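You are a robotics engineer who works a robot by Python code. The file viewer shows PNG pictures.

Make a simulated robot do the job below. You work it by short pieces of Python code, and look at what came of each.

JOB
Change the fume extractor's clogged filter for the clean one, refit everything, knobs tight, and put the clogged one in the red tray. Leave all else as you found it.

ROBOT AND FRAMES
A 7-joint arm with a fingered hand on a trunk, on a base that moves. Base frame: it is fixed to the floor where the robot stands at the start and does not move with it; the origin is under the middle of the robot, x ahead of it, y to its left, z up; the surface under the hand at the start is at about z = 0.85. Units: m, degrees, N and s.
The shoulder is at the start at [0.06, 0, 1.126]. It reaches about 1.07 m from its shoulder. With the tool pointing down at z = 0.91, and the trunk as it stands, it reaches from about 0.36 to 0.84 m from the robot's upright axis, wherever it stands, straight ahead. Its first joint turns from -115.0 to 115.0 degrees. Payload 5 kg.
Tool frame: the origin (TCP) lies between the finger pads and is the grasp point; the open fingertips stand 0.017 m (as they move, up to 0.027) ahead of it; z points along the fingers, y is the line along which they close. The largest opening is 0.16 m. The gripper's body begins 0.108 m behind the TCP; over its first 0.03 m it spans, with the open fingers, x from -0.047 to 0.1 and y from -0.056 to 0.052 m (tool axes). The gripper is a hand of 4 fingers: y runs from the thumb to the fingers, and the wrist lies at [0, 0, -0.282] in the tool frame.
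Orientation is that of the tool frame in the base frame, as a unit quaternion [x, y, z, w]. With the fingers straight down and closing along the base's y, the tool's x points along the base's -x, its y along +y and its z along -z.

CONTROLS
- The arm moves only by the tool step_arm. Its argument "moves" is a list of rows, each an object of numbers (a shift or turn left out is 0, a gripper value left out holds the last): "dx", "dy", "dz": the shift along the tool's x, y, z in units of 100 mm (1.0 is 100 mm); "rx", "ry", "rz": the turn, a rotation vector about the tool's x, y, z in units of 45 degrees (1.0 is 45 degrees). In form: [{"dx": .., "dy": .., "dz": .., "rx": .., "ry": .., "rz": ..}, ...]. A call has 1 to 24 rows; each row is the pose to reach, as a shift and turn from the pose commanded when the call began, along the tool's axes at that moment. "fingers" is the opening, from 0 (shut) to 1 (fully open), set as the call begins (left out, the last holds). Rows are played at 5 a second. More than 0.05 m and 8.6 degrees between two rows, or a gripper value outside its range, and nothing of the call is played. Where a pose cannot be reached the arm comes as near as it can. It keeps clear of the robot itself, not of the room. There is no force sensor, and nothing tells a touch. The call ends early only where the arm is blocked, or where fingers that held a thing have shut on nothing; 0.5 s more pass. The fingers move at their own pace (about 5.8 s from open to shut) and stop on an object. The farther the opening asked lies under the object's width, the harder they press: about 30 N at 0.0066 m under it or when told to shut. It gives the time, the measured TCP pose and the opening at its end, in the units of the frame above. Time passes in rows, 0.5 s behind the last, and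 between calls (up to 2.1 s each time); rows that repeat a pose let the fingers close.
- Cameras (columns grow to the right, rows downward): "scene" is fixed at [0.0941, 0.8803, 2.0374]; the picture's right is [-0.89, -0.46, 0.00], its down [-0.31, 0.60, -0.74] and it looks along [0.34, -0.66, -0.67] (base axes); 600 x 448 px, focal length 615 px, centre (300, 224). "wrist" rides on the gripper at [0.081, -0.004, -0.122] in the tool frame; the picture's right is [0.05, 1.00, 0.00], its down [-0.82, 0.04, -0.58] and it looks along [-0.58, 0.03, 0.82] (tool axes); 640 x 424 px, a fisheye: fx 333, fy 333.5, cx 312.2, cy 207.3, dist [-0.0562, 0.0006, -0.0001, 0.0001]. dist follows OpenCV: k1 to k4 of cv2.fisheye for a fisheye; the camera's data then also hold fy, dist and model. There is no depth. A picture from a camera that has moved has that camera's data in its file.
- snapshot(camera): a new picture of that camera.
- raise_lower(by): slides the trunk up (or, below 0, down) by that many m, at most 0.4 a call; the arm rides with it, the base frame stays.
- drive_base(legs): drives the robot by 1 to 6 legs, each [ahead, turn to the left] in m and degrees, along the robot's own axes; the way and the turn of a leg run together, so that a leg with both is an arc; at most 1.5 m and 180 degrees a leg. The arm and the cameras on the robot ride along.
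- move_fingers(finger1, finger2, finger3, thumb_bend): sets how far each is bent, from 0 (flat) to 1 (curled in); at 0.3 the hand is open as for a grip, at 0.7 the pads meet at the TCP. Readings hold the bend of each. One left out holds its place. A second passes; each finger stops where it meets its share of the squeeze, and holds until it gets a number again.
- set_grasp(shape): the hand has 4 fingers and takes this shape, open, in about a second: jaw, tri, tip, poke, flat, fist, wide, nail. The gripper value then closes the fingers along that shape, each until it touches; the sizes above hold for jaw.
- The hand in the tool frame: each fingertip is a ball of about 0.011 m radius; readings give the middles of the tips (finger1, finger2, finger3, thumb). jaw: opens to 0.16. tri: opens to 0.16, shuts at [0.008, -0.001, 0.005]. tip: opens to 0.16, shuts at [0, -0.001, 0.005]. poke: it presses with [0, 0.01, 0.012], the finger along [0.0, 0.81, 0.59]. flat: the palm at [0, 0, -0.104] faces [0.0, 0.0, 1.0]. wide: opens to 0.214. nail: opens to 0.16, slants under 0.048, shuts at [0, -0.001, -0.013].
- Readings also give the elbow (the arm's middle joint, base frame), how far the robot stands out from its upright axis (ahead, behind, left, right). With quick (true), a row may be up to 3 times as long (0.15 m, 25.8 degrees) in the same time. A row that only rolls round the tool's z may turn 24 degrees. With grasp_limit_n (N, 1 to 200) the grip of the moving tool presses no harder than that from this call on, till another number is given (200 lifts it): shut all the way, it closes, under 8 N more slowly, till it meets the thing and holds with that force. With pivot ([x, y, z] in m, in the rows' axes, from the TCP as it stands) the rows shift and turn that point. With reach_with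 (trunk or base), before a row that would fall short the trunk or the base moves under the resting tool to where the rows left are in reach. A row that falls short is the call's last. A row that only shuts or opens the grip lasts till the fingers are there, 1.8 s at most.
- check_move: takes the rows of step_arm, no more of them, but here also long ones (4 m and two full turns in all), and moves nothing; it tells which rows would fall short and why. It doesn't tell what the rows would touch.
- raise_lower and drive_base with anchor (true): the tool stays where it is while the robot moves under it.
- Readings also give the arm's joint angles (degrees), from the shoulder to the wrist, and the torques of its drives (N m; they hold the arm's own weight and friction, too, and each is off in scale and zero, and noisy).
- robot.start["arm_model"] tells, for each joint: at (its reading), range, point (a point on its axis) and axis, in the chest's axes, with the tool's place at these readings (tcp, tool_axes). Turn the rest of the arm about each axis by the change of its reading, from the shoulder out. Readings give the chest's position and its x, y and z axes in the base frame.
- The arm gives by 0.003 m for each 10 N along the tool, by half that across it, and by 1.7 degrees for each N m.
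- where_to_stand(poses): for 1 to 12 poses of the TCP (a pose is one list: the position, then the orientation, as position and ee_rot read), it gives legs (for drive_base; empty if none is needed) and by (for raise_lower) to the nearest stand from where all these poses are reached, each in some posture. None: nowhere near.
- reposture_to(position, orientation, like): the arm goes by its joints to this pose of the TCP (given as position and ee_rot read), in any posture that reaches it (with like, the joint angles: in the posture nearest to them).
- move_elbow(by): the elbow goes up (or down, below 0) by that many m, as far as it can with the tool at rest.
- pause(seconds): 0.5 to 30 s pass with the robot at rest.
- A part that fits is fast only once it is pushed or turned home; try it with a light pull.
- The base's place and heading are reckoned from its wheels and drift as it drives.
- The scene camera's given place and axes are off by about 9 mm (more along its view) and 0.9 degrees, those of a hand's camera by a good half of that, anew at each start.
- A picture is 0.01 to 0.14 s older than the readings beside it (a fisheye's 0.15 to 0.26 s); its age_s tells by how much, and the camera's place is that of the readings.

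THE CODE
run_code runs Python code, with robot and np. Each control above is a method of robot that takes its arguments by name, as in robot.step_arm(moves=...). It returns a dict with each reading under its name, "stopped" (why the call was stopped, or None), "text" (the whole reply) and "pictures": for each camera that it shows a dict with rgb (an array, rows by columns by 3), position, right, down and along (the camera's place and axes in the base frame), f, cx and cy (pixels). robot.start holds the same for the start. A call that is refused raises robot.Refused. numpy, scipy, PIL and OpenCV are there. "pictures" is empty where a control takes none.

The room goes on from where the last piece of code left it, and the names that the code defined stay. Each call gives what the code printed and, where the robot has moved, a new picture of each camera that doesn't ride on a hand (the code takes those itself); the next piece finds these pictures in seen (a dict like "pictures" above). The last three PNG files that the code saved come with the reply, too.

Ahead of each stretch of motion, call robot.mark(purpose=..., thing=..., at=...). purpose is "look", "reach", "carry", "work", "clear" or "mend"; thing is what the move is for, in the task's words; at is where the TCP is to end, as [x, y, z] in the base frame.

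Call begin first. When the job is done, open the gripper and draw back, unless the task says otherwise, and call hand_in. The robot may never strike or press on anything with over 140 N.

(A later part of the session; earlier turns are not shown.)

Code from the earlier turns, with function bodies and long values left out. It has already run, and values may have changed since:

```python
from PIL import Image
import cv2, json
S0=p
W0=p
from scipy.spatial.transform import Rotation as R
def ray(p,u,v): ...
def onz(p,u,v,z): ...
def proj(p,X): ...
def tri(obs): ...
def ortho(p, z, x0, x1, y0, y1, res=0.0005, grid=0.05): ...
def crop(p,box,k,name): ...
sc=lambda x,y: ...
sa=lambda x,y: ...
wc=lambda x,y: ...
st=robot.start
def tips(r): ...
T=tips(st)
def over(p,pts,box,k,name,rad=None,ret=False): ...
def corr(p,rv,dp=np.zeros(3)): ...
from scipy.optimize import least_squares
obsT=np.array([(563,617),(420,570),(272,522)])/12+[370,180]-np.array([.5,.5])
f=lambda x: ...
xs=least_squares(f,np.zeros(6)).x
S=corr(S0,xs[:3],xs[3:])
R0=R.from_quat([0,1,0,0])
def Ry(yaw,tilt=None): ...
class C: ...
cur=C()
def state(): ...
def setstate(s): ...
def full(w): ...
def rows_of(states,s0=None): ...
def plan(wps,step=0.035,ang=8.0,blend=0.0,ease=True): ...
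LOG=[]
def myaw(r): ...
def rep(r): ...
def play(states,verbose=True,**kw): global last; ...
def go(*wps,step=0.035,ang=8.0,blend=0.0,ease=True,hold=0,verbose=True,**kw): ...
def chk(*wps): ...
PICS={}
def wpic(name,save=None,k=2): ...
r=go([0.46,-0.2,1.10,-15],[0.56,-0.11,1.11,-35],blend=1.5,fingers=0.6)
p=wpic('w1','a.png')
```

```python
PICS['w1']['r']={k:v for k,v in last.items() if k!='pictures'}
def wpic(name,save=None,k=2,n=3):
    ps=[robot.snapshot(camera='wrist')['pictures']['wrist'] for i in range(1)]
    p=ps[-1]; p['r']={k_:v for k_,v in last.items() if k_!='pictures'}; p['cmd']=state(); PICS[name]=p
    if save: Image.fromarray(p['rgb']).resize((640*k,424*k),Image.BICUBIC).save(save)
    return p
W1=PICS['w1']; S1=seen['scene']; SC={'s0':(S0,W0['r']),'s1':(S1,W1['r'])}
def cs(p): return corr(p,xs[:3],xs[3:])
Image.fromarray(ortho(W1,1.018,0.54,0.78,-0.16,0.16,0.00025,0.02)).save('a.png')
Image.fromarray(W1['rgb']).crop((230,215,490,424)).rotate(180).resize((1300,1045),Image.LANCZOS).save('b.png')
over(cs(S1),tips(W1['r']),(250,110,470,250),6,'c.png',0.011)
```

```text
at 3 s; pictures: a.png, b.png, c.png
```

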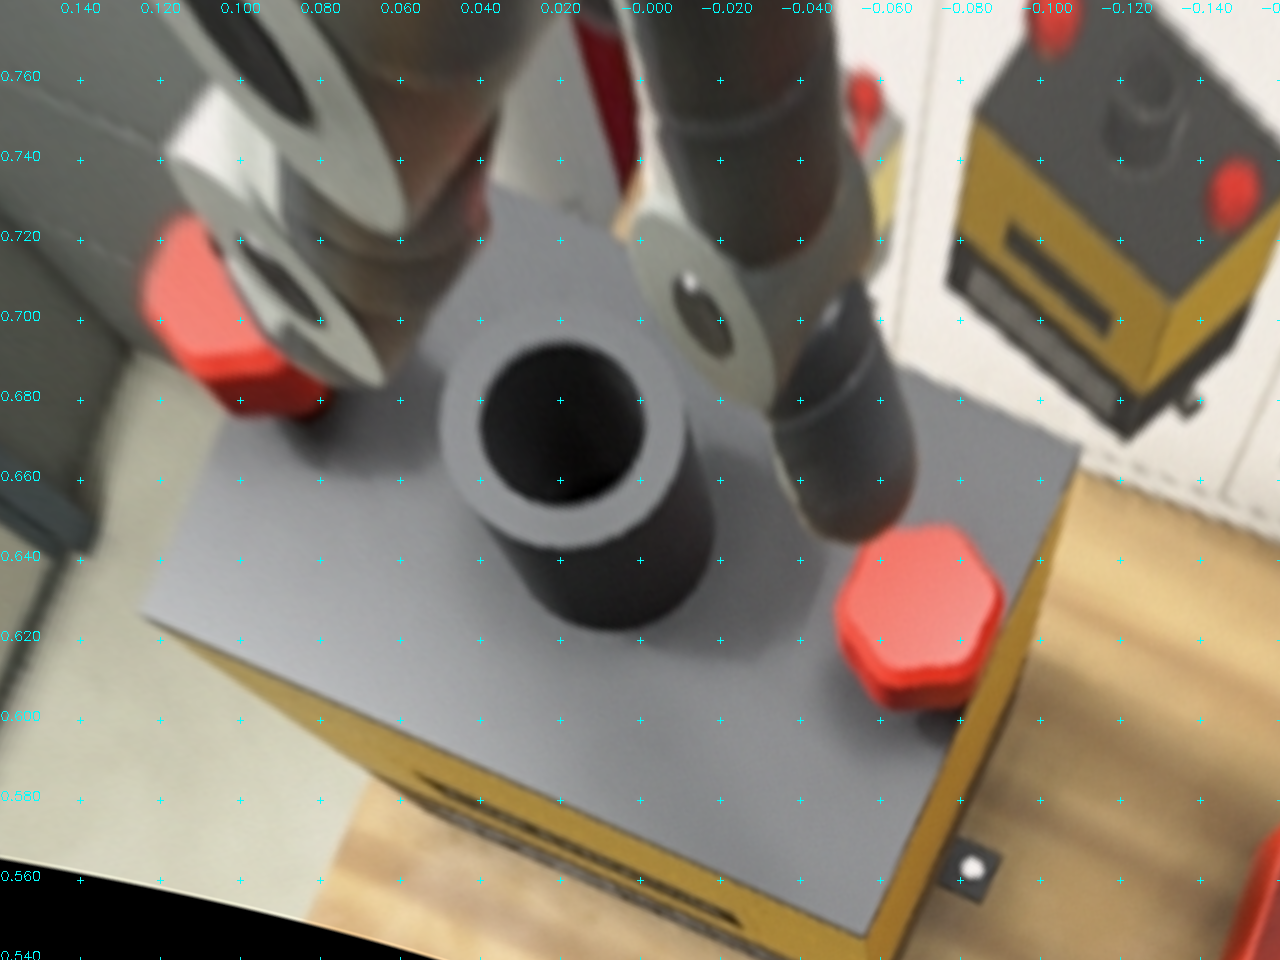

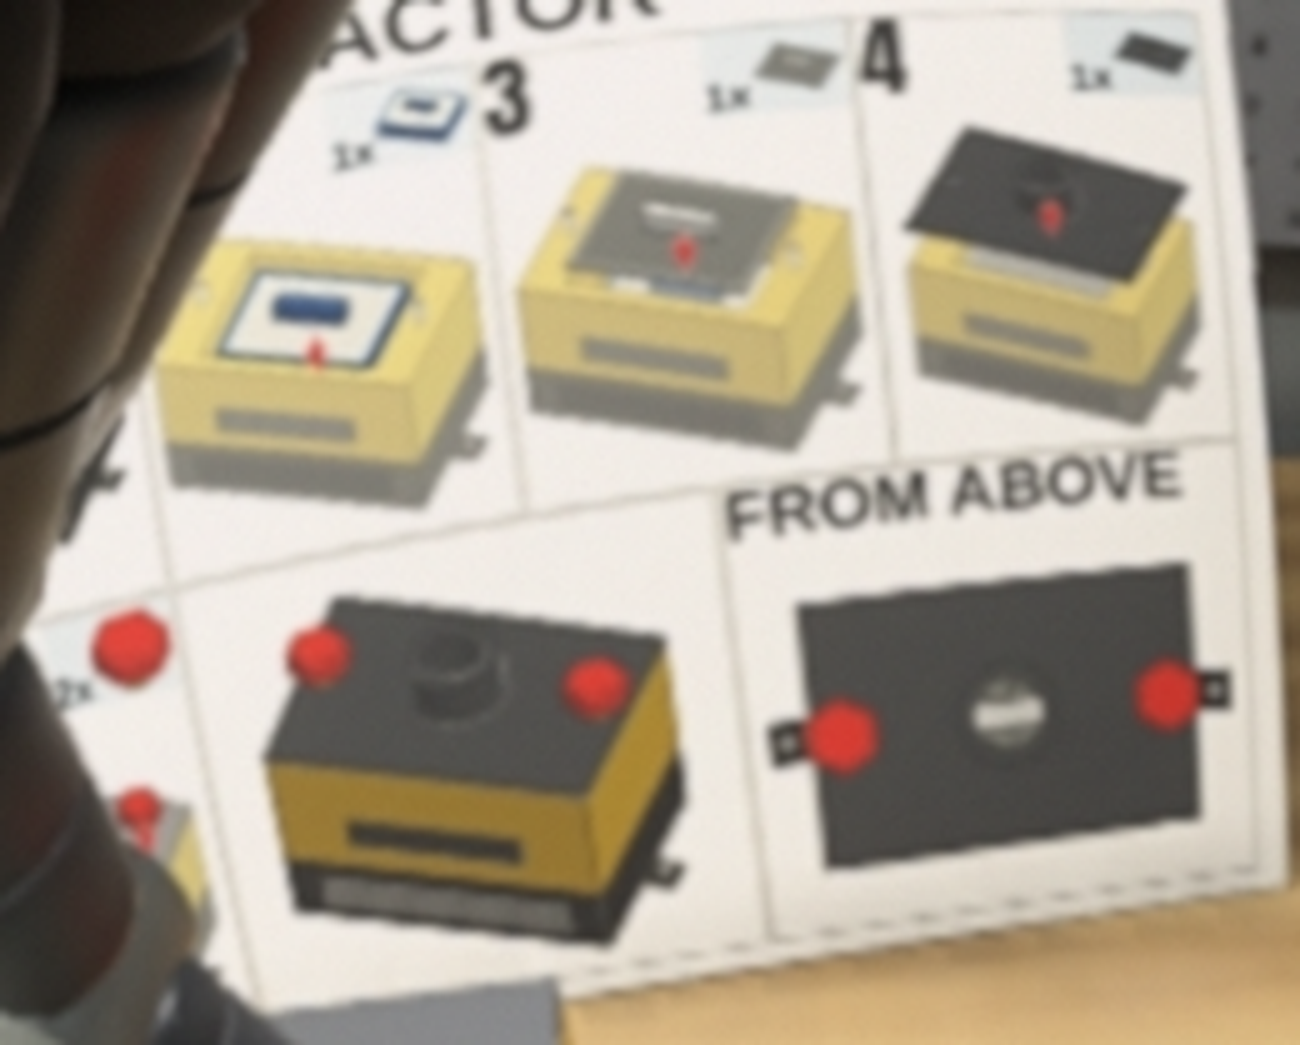

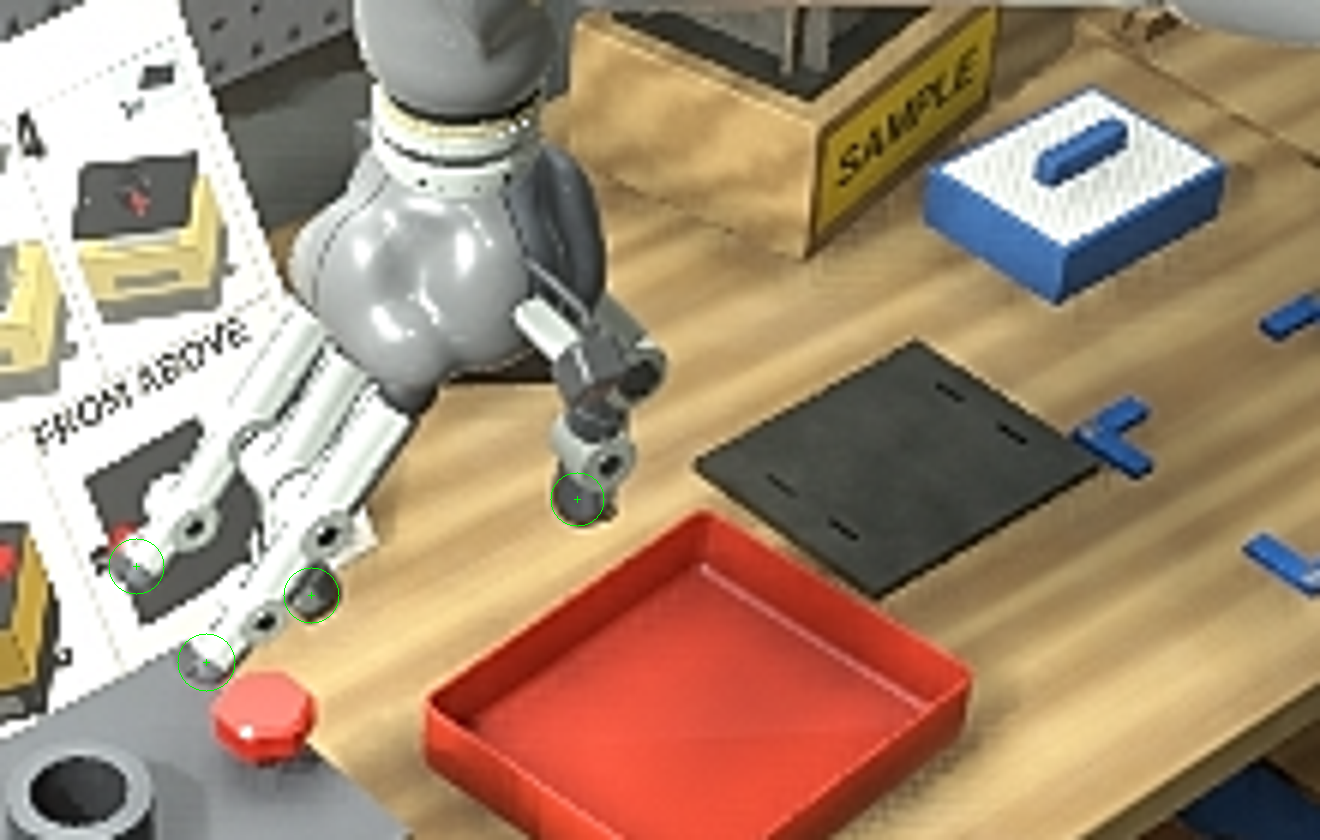

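```python
def camtool(p):
    r=p['r'];Rt=R.from_quat(r['ee_rot'])
    return Rt.inv().apply(p['position']-np.array(r['position'])),Rt.inv().apply(p['right']),Rt.inv().apply(p['along'])
print(camtool(W0));print(camtool(W1))
robot.mark(purpose='reach',thing='right knob',at=[0.624,-0.071,1.022])
r=robot.set_grasp(shape='jaw');last=r;rep(r)
chk([0.61,-0.08,1.10,-150],[0.624,-0.071,1.065,-265])
r=go([0.61,-0.08,1.10,-150],ang=14,quick=True,fingers=0.36)
p=wpic('w2','a.png');print(camtool(p)); SC['s2']=(robot.snapshot(camera='scene')['pictures']['scene'],p['r'])
r=go([0.624,-0.071,1.068,-265],ang=14,quick=True,fingers=0.36)
p=wpic('w3','b.png');print(camtool(p));print(r['text']); SC['s3']=(robot.snapshot(camera='scene')['pictures']['scene'],p['r'])
```

```text
(array([ 0.0803, -0.0058, -0.1239]), array([ 0.0527,  0.9987, -0.0013]), array([-0.5774,  0.0315,  0.8159]))
(array([ 0.0815, -0.0037, -0.1237]), array([ 0.0536,  0.9986, -0.003 ]), array([-0.5769,  0.0334,  0.8162]))
t 4.1 stop None pos [0.5617, -0.1101, 1.1078] err mm [ 1.7 -0.1 -2.2] yaw -35.0 roterr [0.   0.   0.09] open 0.1589
   q [35.0, 15.3, 27.0, 96.7, -31.1, 82.5, -84.9] tau [0.79, -18.83, 1.59, -13.31, -0.01, 0.09, -0.01]
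every row is in reach
fingertips at the last pose, as now bent (base frame): [[0.536, -0.109, 1.06], [0.536, -0.079, 1.059], [0.53, -0.049, 1.06], [0.714, -0.063, 1.061]]
t 6.6 stop None pos [0.6108, -0.0804, 1.1002] err mm [ 0.8 -0.4  0.2] yaw -150.0 roterr [ 0.11  0.03 -0.09] open 0.0578
   q [17.7, 21.0, 12.2, 88.8, -28.8, 84.1, 30.9] tau [0.89, -22.31, 1.01, -13.16, -0.07, -0.12, -0.02]
(array([ 0.082 , -0.0056, -0.1225]), array([ 0.053 ,  0.9986, -0.0002]), array([-0.5774,  0.0308,  0.8158]))
t 9.1 stop None pos [0.6249, -0.0712, 1.0674] err mm [ 0.9 -0.2 -0.6] yaw -265.0 roterr [ 0.08  0.08 -0.38] open 0.0581
   q [2.2, 23.9, -6.6, 88.9, -19.7, 79.9, 143.2] tau [1.06, -23.68, -0.6, -13.18, -0.21, 0.14, -0.05]
(array([ 0.0799, -0.0046, -0.1227]), array([ 0.0527,  0.9986, -0.0022]), array([-0.5787,  0.0324,  0.8149]))
time: 9.1
position: [0.6249, -0.0712, 1.0674]
ee_rot: [0.735, -0.678, -0.001, 0.0]
opening: 0.0581
shape: jaw
bend: [0.56, 0.56, 0.56, 0.55]
fingertips: [[0.0297, 0.039, 0.0066], [-0.0002, 0.0391, 0.0051], [-0.0302, 0.0386, 0.0064], [-0.0004, -0.0417, 0.004]]
joint angles: [2.2, 23.9, -6.6, 88.9, -19.7, 79.9, 143.2]
joint torques: [1.06, -23.68, -0.6, -13.18, -0.21, 0.14, -0.05]
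elbow: [0.2516, -0.0131, 1.4659]
joints allow a turn about the tool's z of: [30.0, -340.0]
trunk travel left (down, up): [-0.735, 0.255]
robot x, y, heading: [0.0005, -0.0002, -0.3]
stands out: [0.715, 0.302, 0.345, 0.345]
chest position: [0.0004, -0.0002, 1.1265]
chest axes: [[1.0, 0.0, -0.0001], [0.0, 1.0, -0.0001], [0.0001, 0.0001, 1.0]]
at 9 s; pictures: scene, a.png, b.png
```

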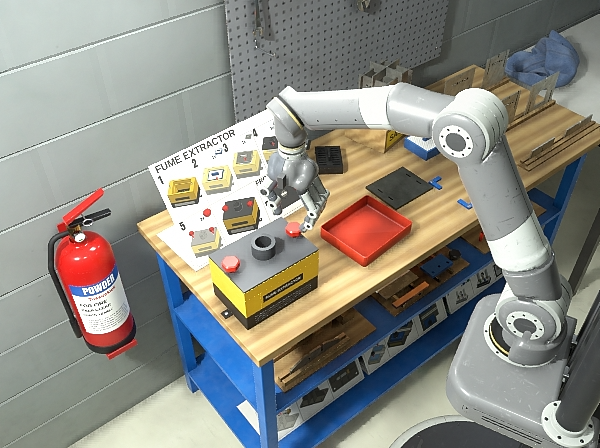

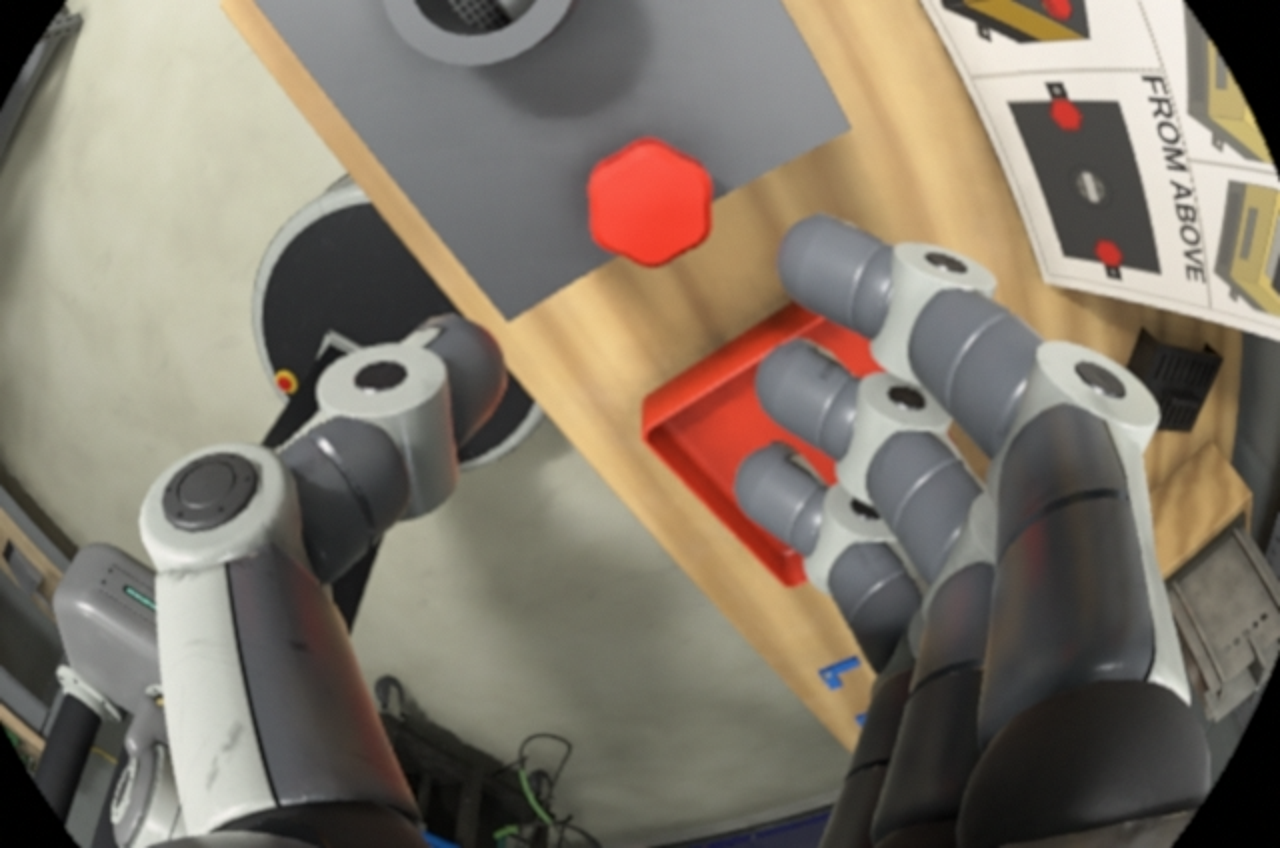

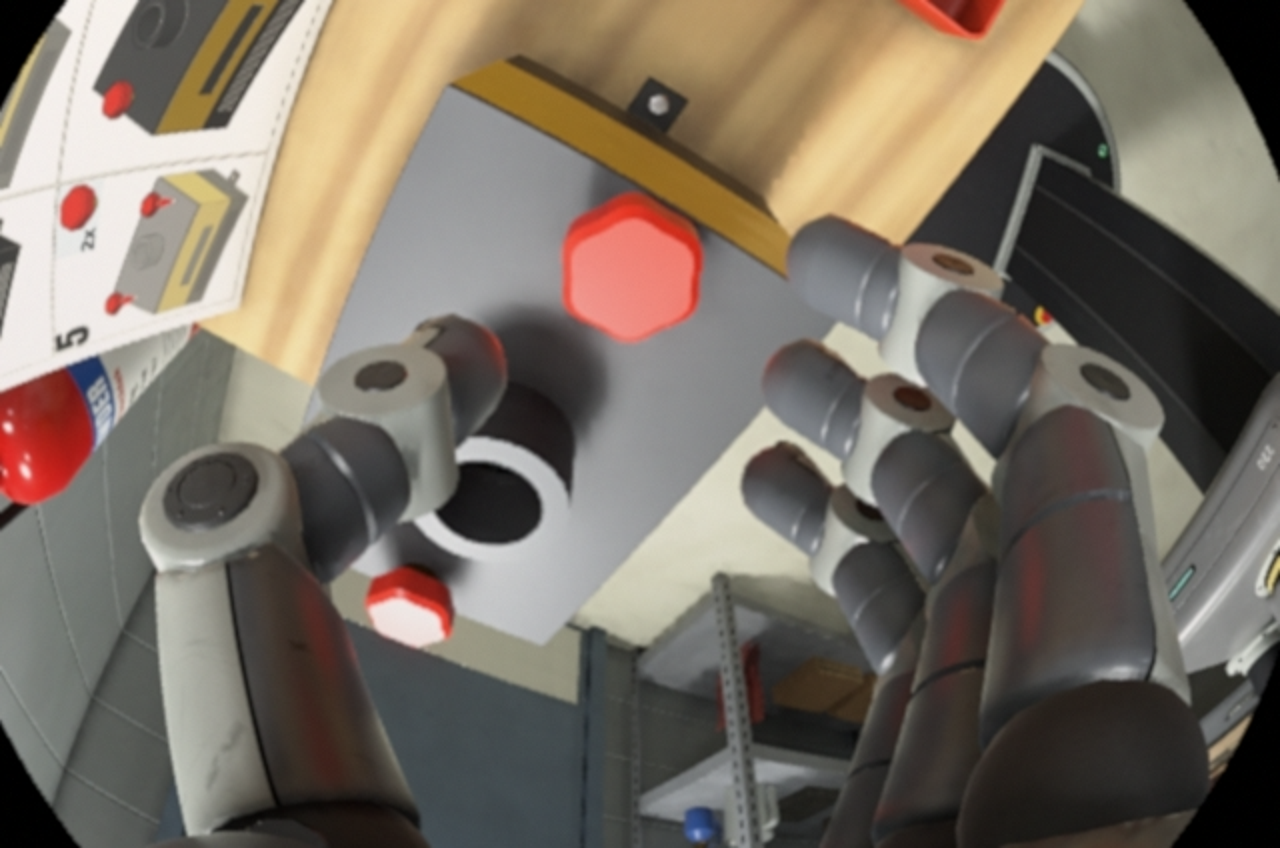

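```python
PICS['s0']=S0;PICS['s1']=S1
sb=lambda x,y:(205+x/10-.5,205+y/10-.5)
s1c=lambda x,y:(250+x/6-.5,110+y/6-.5)
OBS={
 'NR':{'w1':wc(737,130),'w2':wc(509,322),'s0':sb(1141,436)},
 'FR':{'w1':wc(758,455),'w2':wc(851,127),'w3':wc(451,84),'w0':wc(817,750),'s0':sb(762,118)},
 'NL':{'w1':wc(1171,146),'w3':wc(543,645),'s0':sb(393,874)},
 'FL':{'s0':sb(36,508)},
 'bolt':{'w1':wc(692,212),'w3':wc(658,104),'w0':wc(835,525)},
 'KR':{'w1':wc(806,344),'w2':wc(651,205),'w3':wc(632,277),'s0':sb(891,224)},
 'SP':{'w1':wc(1024,328),'w3':wc(490,502),'s0':sb(582,368)},
 'KL':{'w3':wc(409,622),'s0':sb(256,564)},
 'card':{'w1':wc(465,492),'w2':wc(1046,283),'w0':wc(482,607),'s0':sa(914,551)},
 'trayNL':{'w1':wc(438,94),'w2':wc(646,436),'w0':wc(772,374),'s0':sc(297,1027)},
 'bNR':{'w1':wc(701,89),'w0':wc(914,460),'s0':sb(1130,822)},
 'bFR':{'w3':wc(517,55),'w0':wc(790,591)},
}
def bundle(OBS,extra=None,nextra=0):
    names=[n for n in OBS if len(OBS[n])>1]
    X0=[tri([(cs(PICS[k]) if k[0]=='s' else PICS[k],*uv) for k,uv in OBS[n].items()])[0] for n in names]
    ws=sorted({k for n in names for k in OBS[n] if k[0]=='w'})
    def cams(x):
        c={k:corr(PICS[k],x[:3]+x[12+6*i:15+6*i],x[3:6]+x[15+6*i:18+6*i]) for i,k in enumerate(ws)}
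        c['s']=corr(S0,x[6:9],x[9:12]); return c
    o=12+6*len(ws)
    def f(x,det=False):
        c=cams(x);res=[]
        for i,n in enumerate(names):
            for k,uv in OBS[n].items():
                e=proj(c['s' if k[0]=='s' else k],x[o+3*i:o+3*i+3])[0]-uv; res+=list(e/0.6)
                if det and np.abs(e).max()>1: print('  res',n,k,e)
        res+=list((proj(c['s'],T[:3])-obsT).ravel()/0.8)
        res+=list(x[:3]/0.007)+list(x[3:6]/0.004)+list(x[6:9]/0.012)+list(x[9:12]/0.008)
        for i in range(len(ws)): res+=list(x[12+6*i:15+6*i]/0.0015)+list(x[15+6*i:18+6*i]/0.0007)
        return np.array(res)
    s=least_squares(f,np.r_[np.zeros(o),np.ravel(X0)],loss='soft_l1',x_scale=0.001);f(s.x,True)
    cov=np.linalg.inv(s.jac.T@s.jac);sd=np.sqrt(np.diag(cov))
    print('wrist',s.x[:6],sd[:6],'\nscene',s.x[6:12])
    P={n:s.x[o+3*i:o+3*i+3] for i,n in enumerate(names)}
    for i,n in enumerate(names): print(n,P[n],sd[o+3*i:o+3*i+3])
    return s.x[:6],s.x[6:12],P
xw,xs2,P=bundle(OBS)
def cw(p): return corr(p,xw[:3],xw[3:])
print(np.linalg.norm(P['NR']-P['FR']),np.linalg.norm(P['NR']-P['NL']))
W2,W3=PICS['w2'],PICS['w3']
over(cw(W3),tips(W3['r']),(170,80,470,340),4,'a.png',0.011)
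k=P['KR']
Image.fromarray(np.hstack([ortho(cw(PICS[n]),k[2],k[0]-.035,k[0]+.035,k[1]-.035,k[1]+.035,0.00015,0.01) for n in('w1','w2','w3')])).save('b.png')
```

```text
res KR w1 [ 0.7918 -1.2024]
  res trayNL w1 [-4.6333  1.4111]
  res trayNL w2 [-0.1404 -1.0246]
  res trayNL w0 [ 2.0642 -0.3422]
wrist [ 0.005   0.0034 -0.0173 -0.0031  0.0039  0.0018] [0.0031 0.0032 0.004  0.0009 0.0018 0.0024] 
scene [-0.0081 -0.013  -0.0032 -0.0019  0.0001 -0.0106]
NR [ 0.5508 -0.0601  0.9937] [0.0006 0.0006 0.0028]
FR [ 0.688  -0.1191  0.9931] [0.0009 0.0008 0.0029]
NL [0.6382 0.1427 0.9925] [0.0015 0.0019 0.003 ]
bolt [ 0.6163 -0.1007  0.8499] [0.0009 0.0009 0.0035]
KR [ 0.6267 -0.0741  1.0215] [0.0006 0.0006 0.0029]
SP [0.6623 0.011  1.0272] [0.0009 0.0011 0.0029]
KL [0.6997 0.0971 1.0222] [0.0013 0.002  0.0031]
card [ 0.7175 -0.3562  0.8555] [0.0018 0.0019 0.0035]
trayNL [ 0.4726 -0.1816  0.8875] [0.0011 0.0012 0.0029]
bNR [ 0.5517 -0.0597  0.8532] [0.001  0.0009 0.0031]
bFR [ 0.6907 -0.1172  0.8486] [0.0013 0.0012 0.0037]
0.14944900894698074 0.22079059196618206
at 9 s; pictures: a.png, b.png
```

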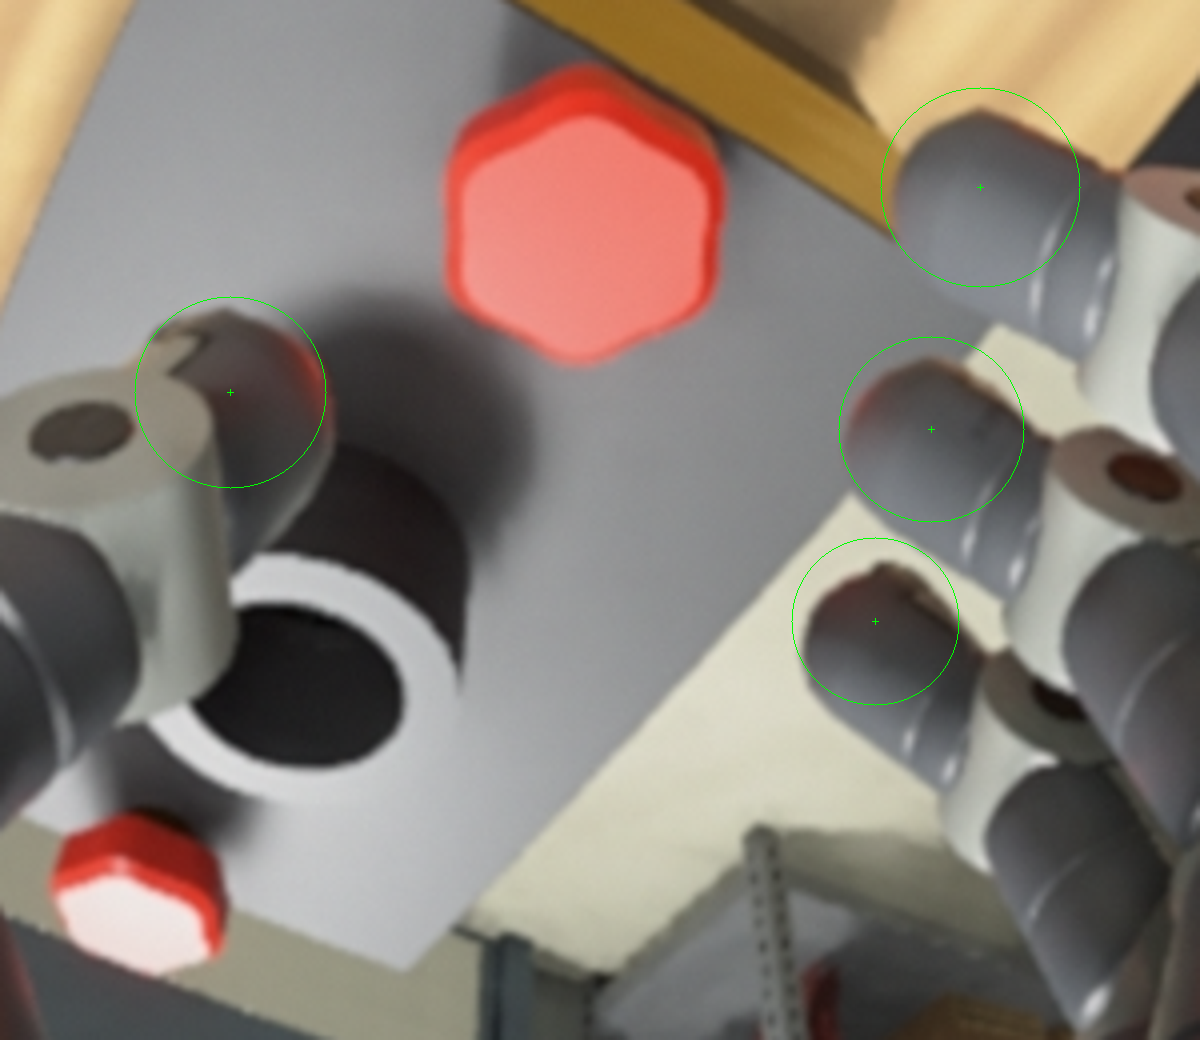

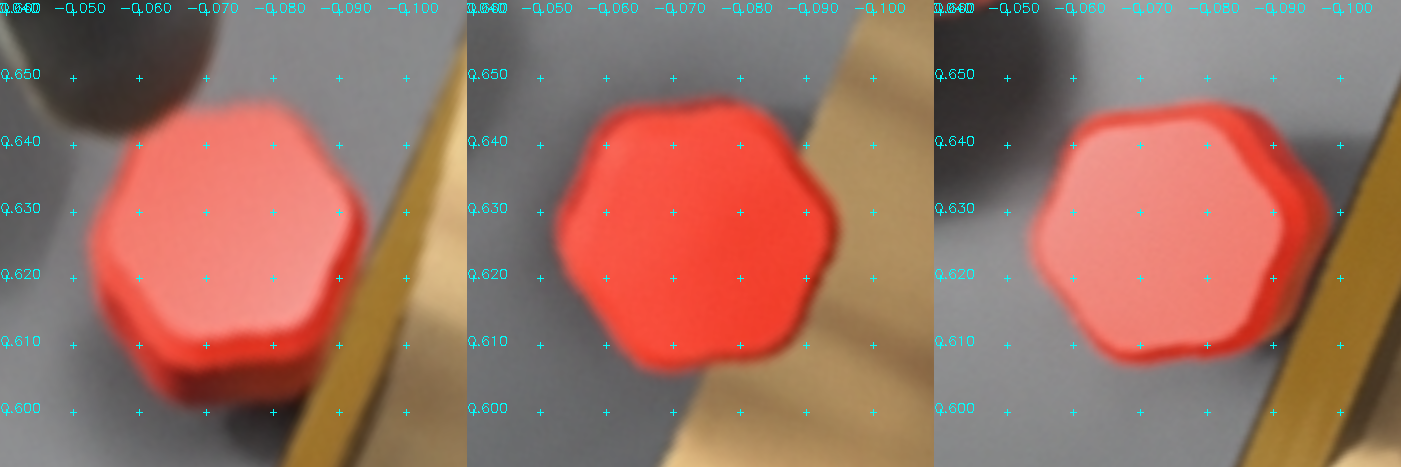

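```python
KR=np.array([0.6266,-0.0736]); 
def cs(p): return corr(p,xs2[:3],xs2[3:])
def ft(r): print('   bend',r['bend'],'tips',r['fingertips'])
def spic(name=None): 
    p=robot.snapshot(camera='scene')['pictures']['scene']; p['r']={k_:v for k_,v in last.items() if k_!='pictures'}
    if name: PICS[name]=p
    return p
def grip(f,n=1,**kw):
    r=play([state()]*n,fingers=f,**kw); ft(r); return r
robot.mark(purpose='reach',thing='right knob',at=[*KR,1.0195])
r=go([*KR,1.045,-265],[*KR,1.0195,-265],step=0.016,blend=0.7,fingers=0.32)
p=wpic('w4','a.png')
r=grip(0.0)
p=wpic('w5','b.png'); print(r['text'])
crop(spic(),(240,160,340,270),10,'c.png')
```

```text
t 10.4 stop None pos [0.6267, -0.0741, 1.0208] err mm [ 0.1 -0.5  1.3] yaw -265.0 roterr [ 0.07  0.25 -0.06] open 0.052
   q [2.4, 26.7, -6.8, 92.1, -16.6, 72.6, 144.8] tau [0.25, -24.51, -0.73, -12.21, 0.03, -0.02, 0.07]
t 13.9 stop None pos [0.6282, -0.0754, 1.0192] err mm [ 1.6 -1.8 -0.3] yaw -265.0 roterr [ 0.07  0.25 -0.06] open 0.0207
   q [2.4, 26.9, -6.7, 91.7, -16.7, 72.7, 144.8] tau [1.06, -23.49, -2.04, -9.82, -0.61, 1.44, -0.1]
   bend [0.74, 0.6, 0.76, 0.62] tips [[0.0302, 0.0011, 0.0024], [0.0006, 0.0302, 0.0059], [-0.0298, -0.0056, 0.0002], [-0.0002, -0.0264, 0.0027]]
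time: 13.9
position: [0.6282, -0.0754, 1.0192]
ee_rot: [0.737, -0.676, -0.002, 0.001]
opening: 0.0207
shape: jaw
bend: [0.74, 0.6, 0.76, 0.62]
fingertips: [[0.0302, 0.0011, 0.0024], [0.0006, 0.0302, 0.0059], [-0.0298, -0.0056, 0.0002], [-0.0002, -0.0264, 0.0027]]
joint angles: [2.4, 26.9, -6.7, 91.7, -16.7, 72.7, 144.8]
joint torques: [1.06, -23.49, -2.04, -9.82, -0.61, 1.44, -0.1]
elbow: [0.2711, -0.0115, 1.4559]
joints allow a turn about the tool's z of: [30.0, -340.0]
trunk travel left (down, up): [-0.735, 0.255]
robot x, y, heading: [0.0006, -0.0002, -0.3]
stands out: [0.712, 0.302, 0.345, 0.345]
chest position: [0.0009, -0.0006, 1.126]
chest axes: [[1.0, 0.0001, -0.0008], [-0.0001, 1.0, -0.0001], [0.0008, 0.0001, 1.0]]
at 14 s; pictures: scene, a.png, b.png, c.png
```

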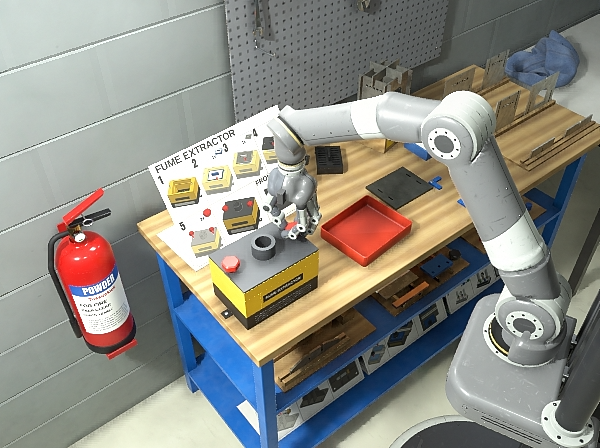

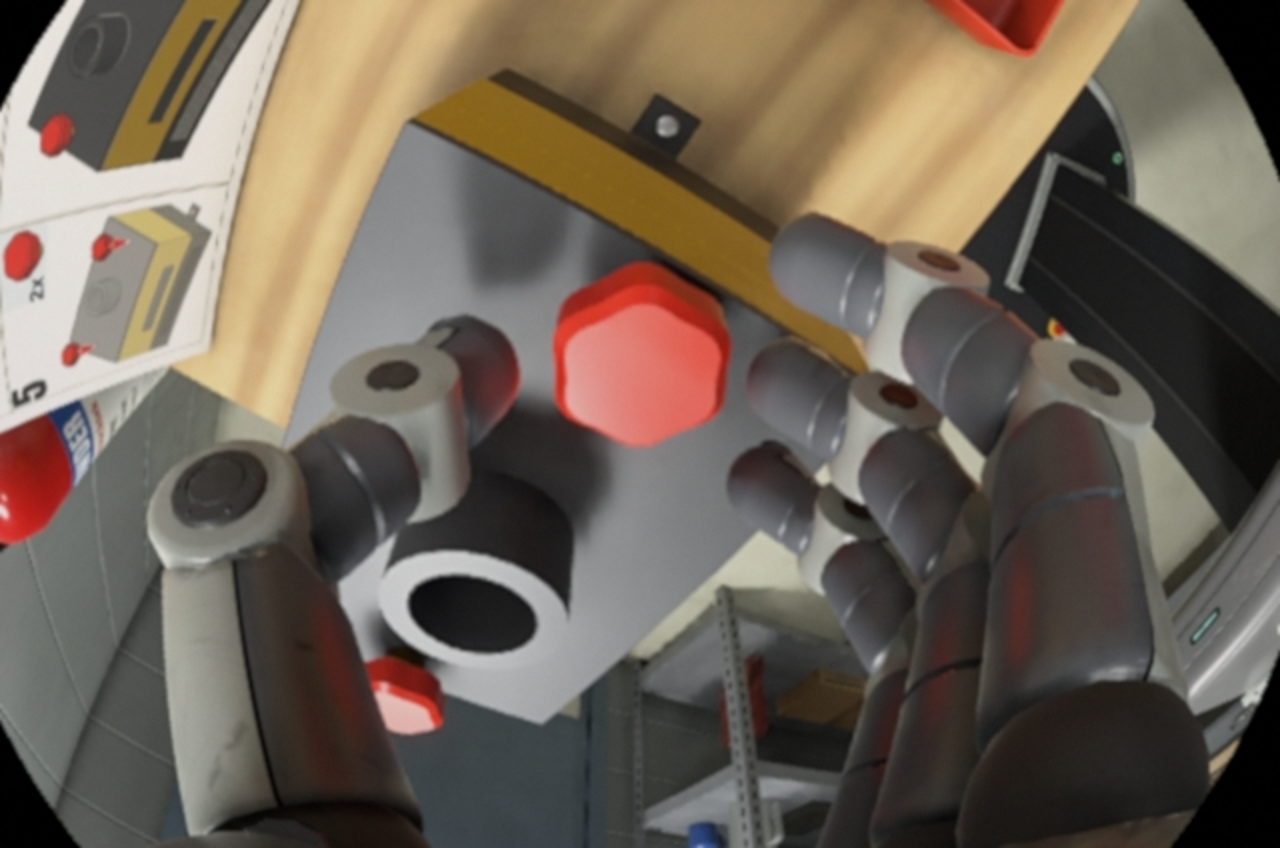

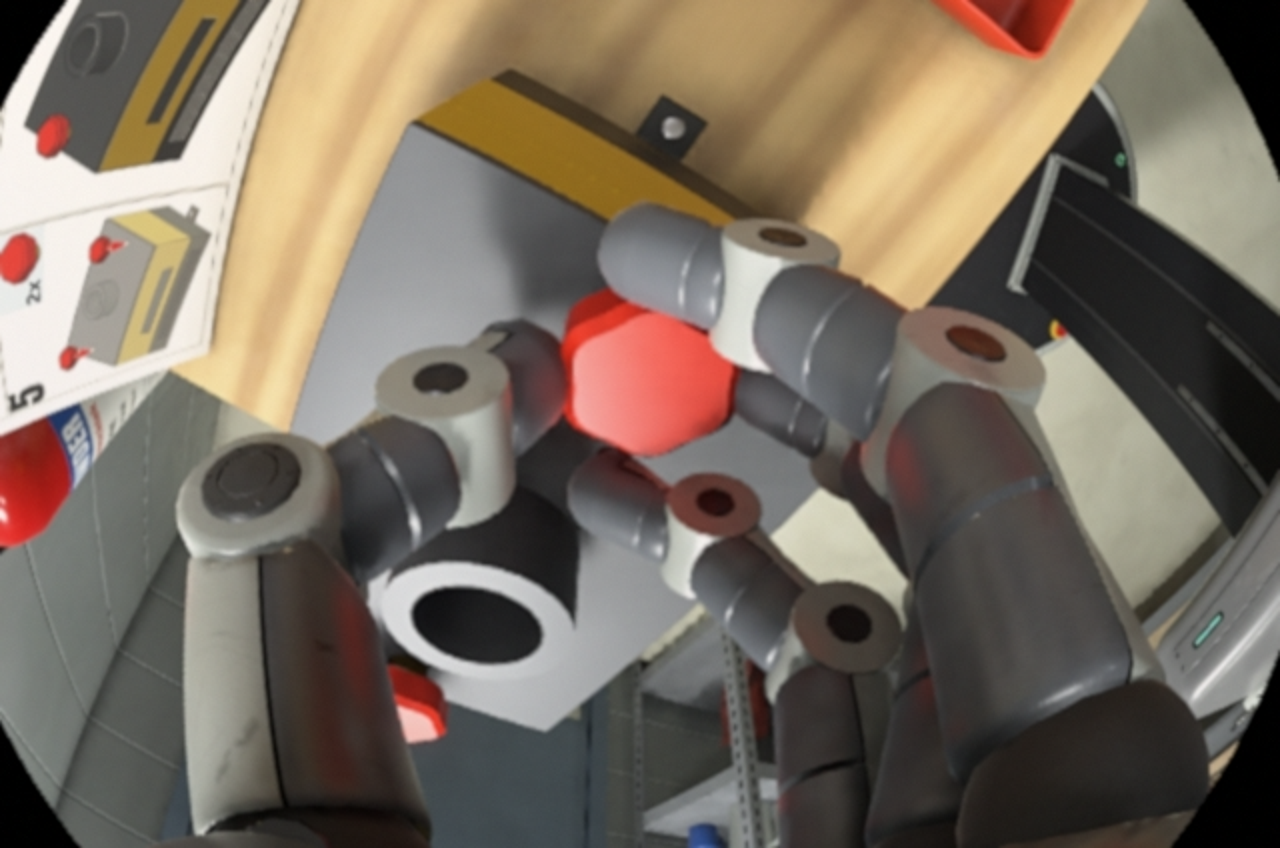

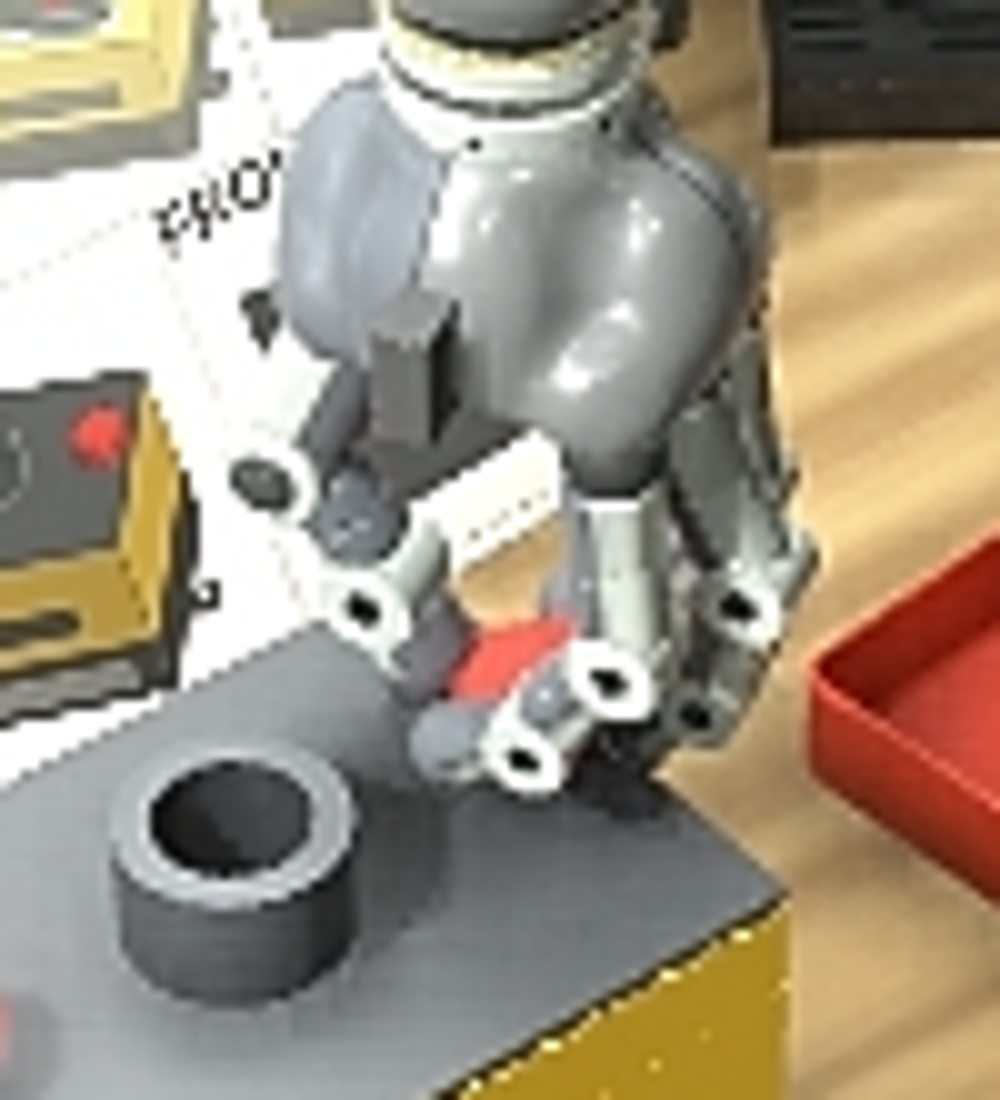

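```python
robot.mark(purpose='work',thing='right knob',at=[*KR,1.0195])
r=go([*KR,1.0195,-225],ang=8)
ft(r);p=wpic('w6','a.png')
crop(spic(),(240,160,340,270),10,'c.png')
```

```text
t 15.5 stop None pos [0.6274, -0.0718, 1.0191] err mm [ 0.8  1.8 -0.4] yaw -225.0 roterr [-0.27  0.24  0.08] open 0.0202
   q [8.7, 26.6, 2.0, 92.1, -21.4, 72.2, 108.7] tau [3.56, -23.86, -2.2, -11.31, -1.03, -0.2, -0.07]
   bend [0.74, 0.6, 0.76, 0.62] tips [[0.03, -0.0012, 0.003], [-0.0005, 0.0307, 0.0062], [-0.0298, -0.0056, 0.0002], [-0.0013, -0.0257, 0.0021]]
at 15 s; pictures: scene, a.png, c.png
```

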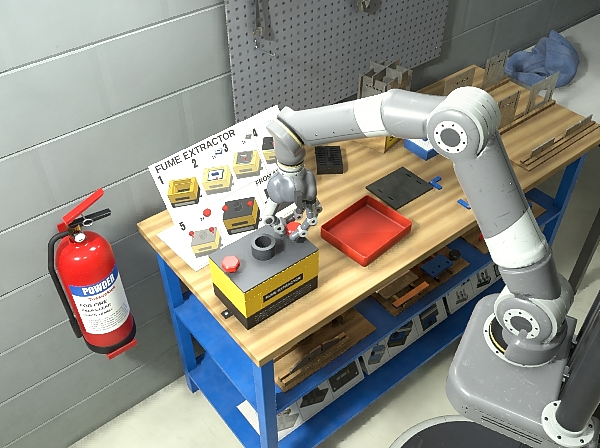

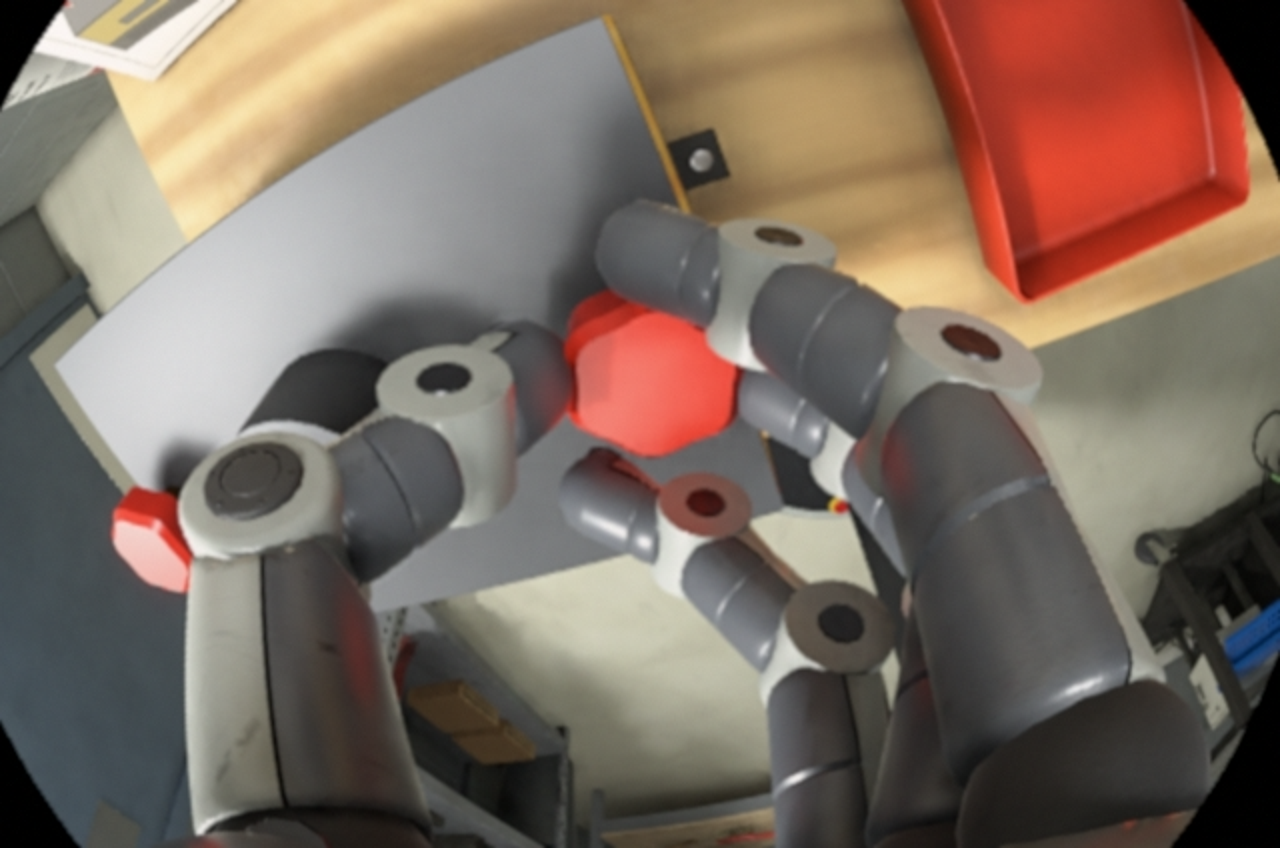

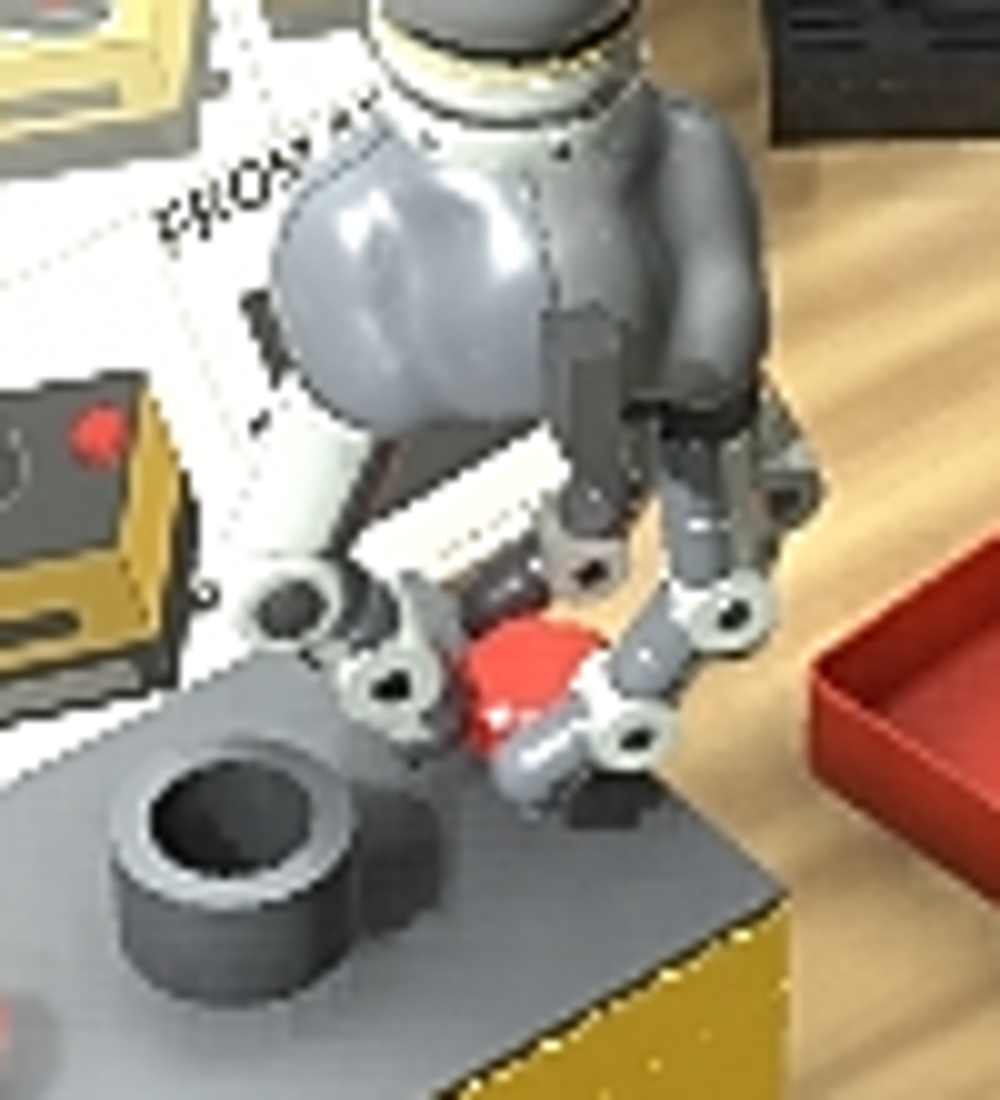

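```python
chk([*KR,1.0215,35],[*KR,1.0215,70])
try:
    r=go([*KR,1.0215,35],ang=15)
except robot.Refused as e:
    print('refused',e); r=go([*KR,1.0215,35],ang=15,quick=True)
ft(r);p=wpic('w7','a.png');print(r['text'])
crop(spic(),(240,160,340,270),10,'c.png')
```

```text
every row is in reach
fingertips at the last pose, as now bent (base frame): [[0.617, -0.102, 1.019], [0.598, -0.063, 1.016], [0.643, -0.048, 1.022], [0.651, -0.083, 1.02]]
t 19.6 stop None pos [0.6275, -0.0781, 1.0222] err mm [ 0.9 -4.5  0.7] yaw 35.0 roterr [-0.12 -0.4  -0.2 ] open 0.0169
   q [42.7, 34.8, 49.1, 91.9, -50.4, 78.0, -134.0] tau [-3.16, -21.62, 10.14, -8.25, 1.84, 1.97, 0.0]
   bend [0.74, 0.6, 0.77, 0.63] tips [[0.0303, 0.0002, 0.0061], [-0.0005, 0.0307, 0.0062], [-0.0299, -0.0066, 0.0], [0.0005, -0.0255, 0.0031]]
time: 19.6
position: [0.6275, -0.0781, 1.0222]
ee_rot: [-0.299, 0.954, -0.002, 0.003]
opening: 0.0169
shape: jaw
bend: [0.74, 0.6, 0.77, 0.63]
fingertips: [[0.0303, 0.0002, 0.0061], [-0.0005, 0.0307, 0.0062], [-0.0299, -0.0066, 0.0], [0.0005, -0.0255, 0.0031]]
joint angles: [42.7, 34.8, 49.1, 91.9, -50.4, 78.0, -134.0]
joint torques: [-3.16, -21.62, 10.14, -8.25, 1.84, 1.97, 0.0]
elbow: [0.2589, -0.1418, 1.4301]
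joints allow a turn about the tool's z of: [330.0, -40.0]
trunk travel left (down, up): [-0.735, 0.255]
robot x, y, heading: [0.0006, -0.0002, -0.3]
stands out: [0.688, 0.302, 0.345, 0.345]
chest position: [-0.0001, -0.0005, 1.1251]
chest axes: [[1.0, 0.0001, -0.0007], [-0.0001, 1.0, 0.0005], [0.0007, -0.0005, 1.0]]
at 20 s; pictures: scene, a.png, c.png
```

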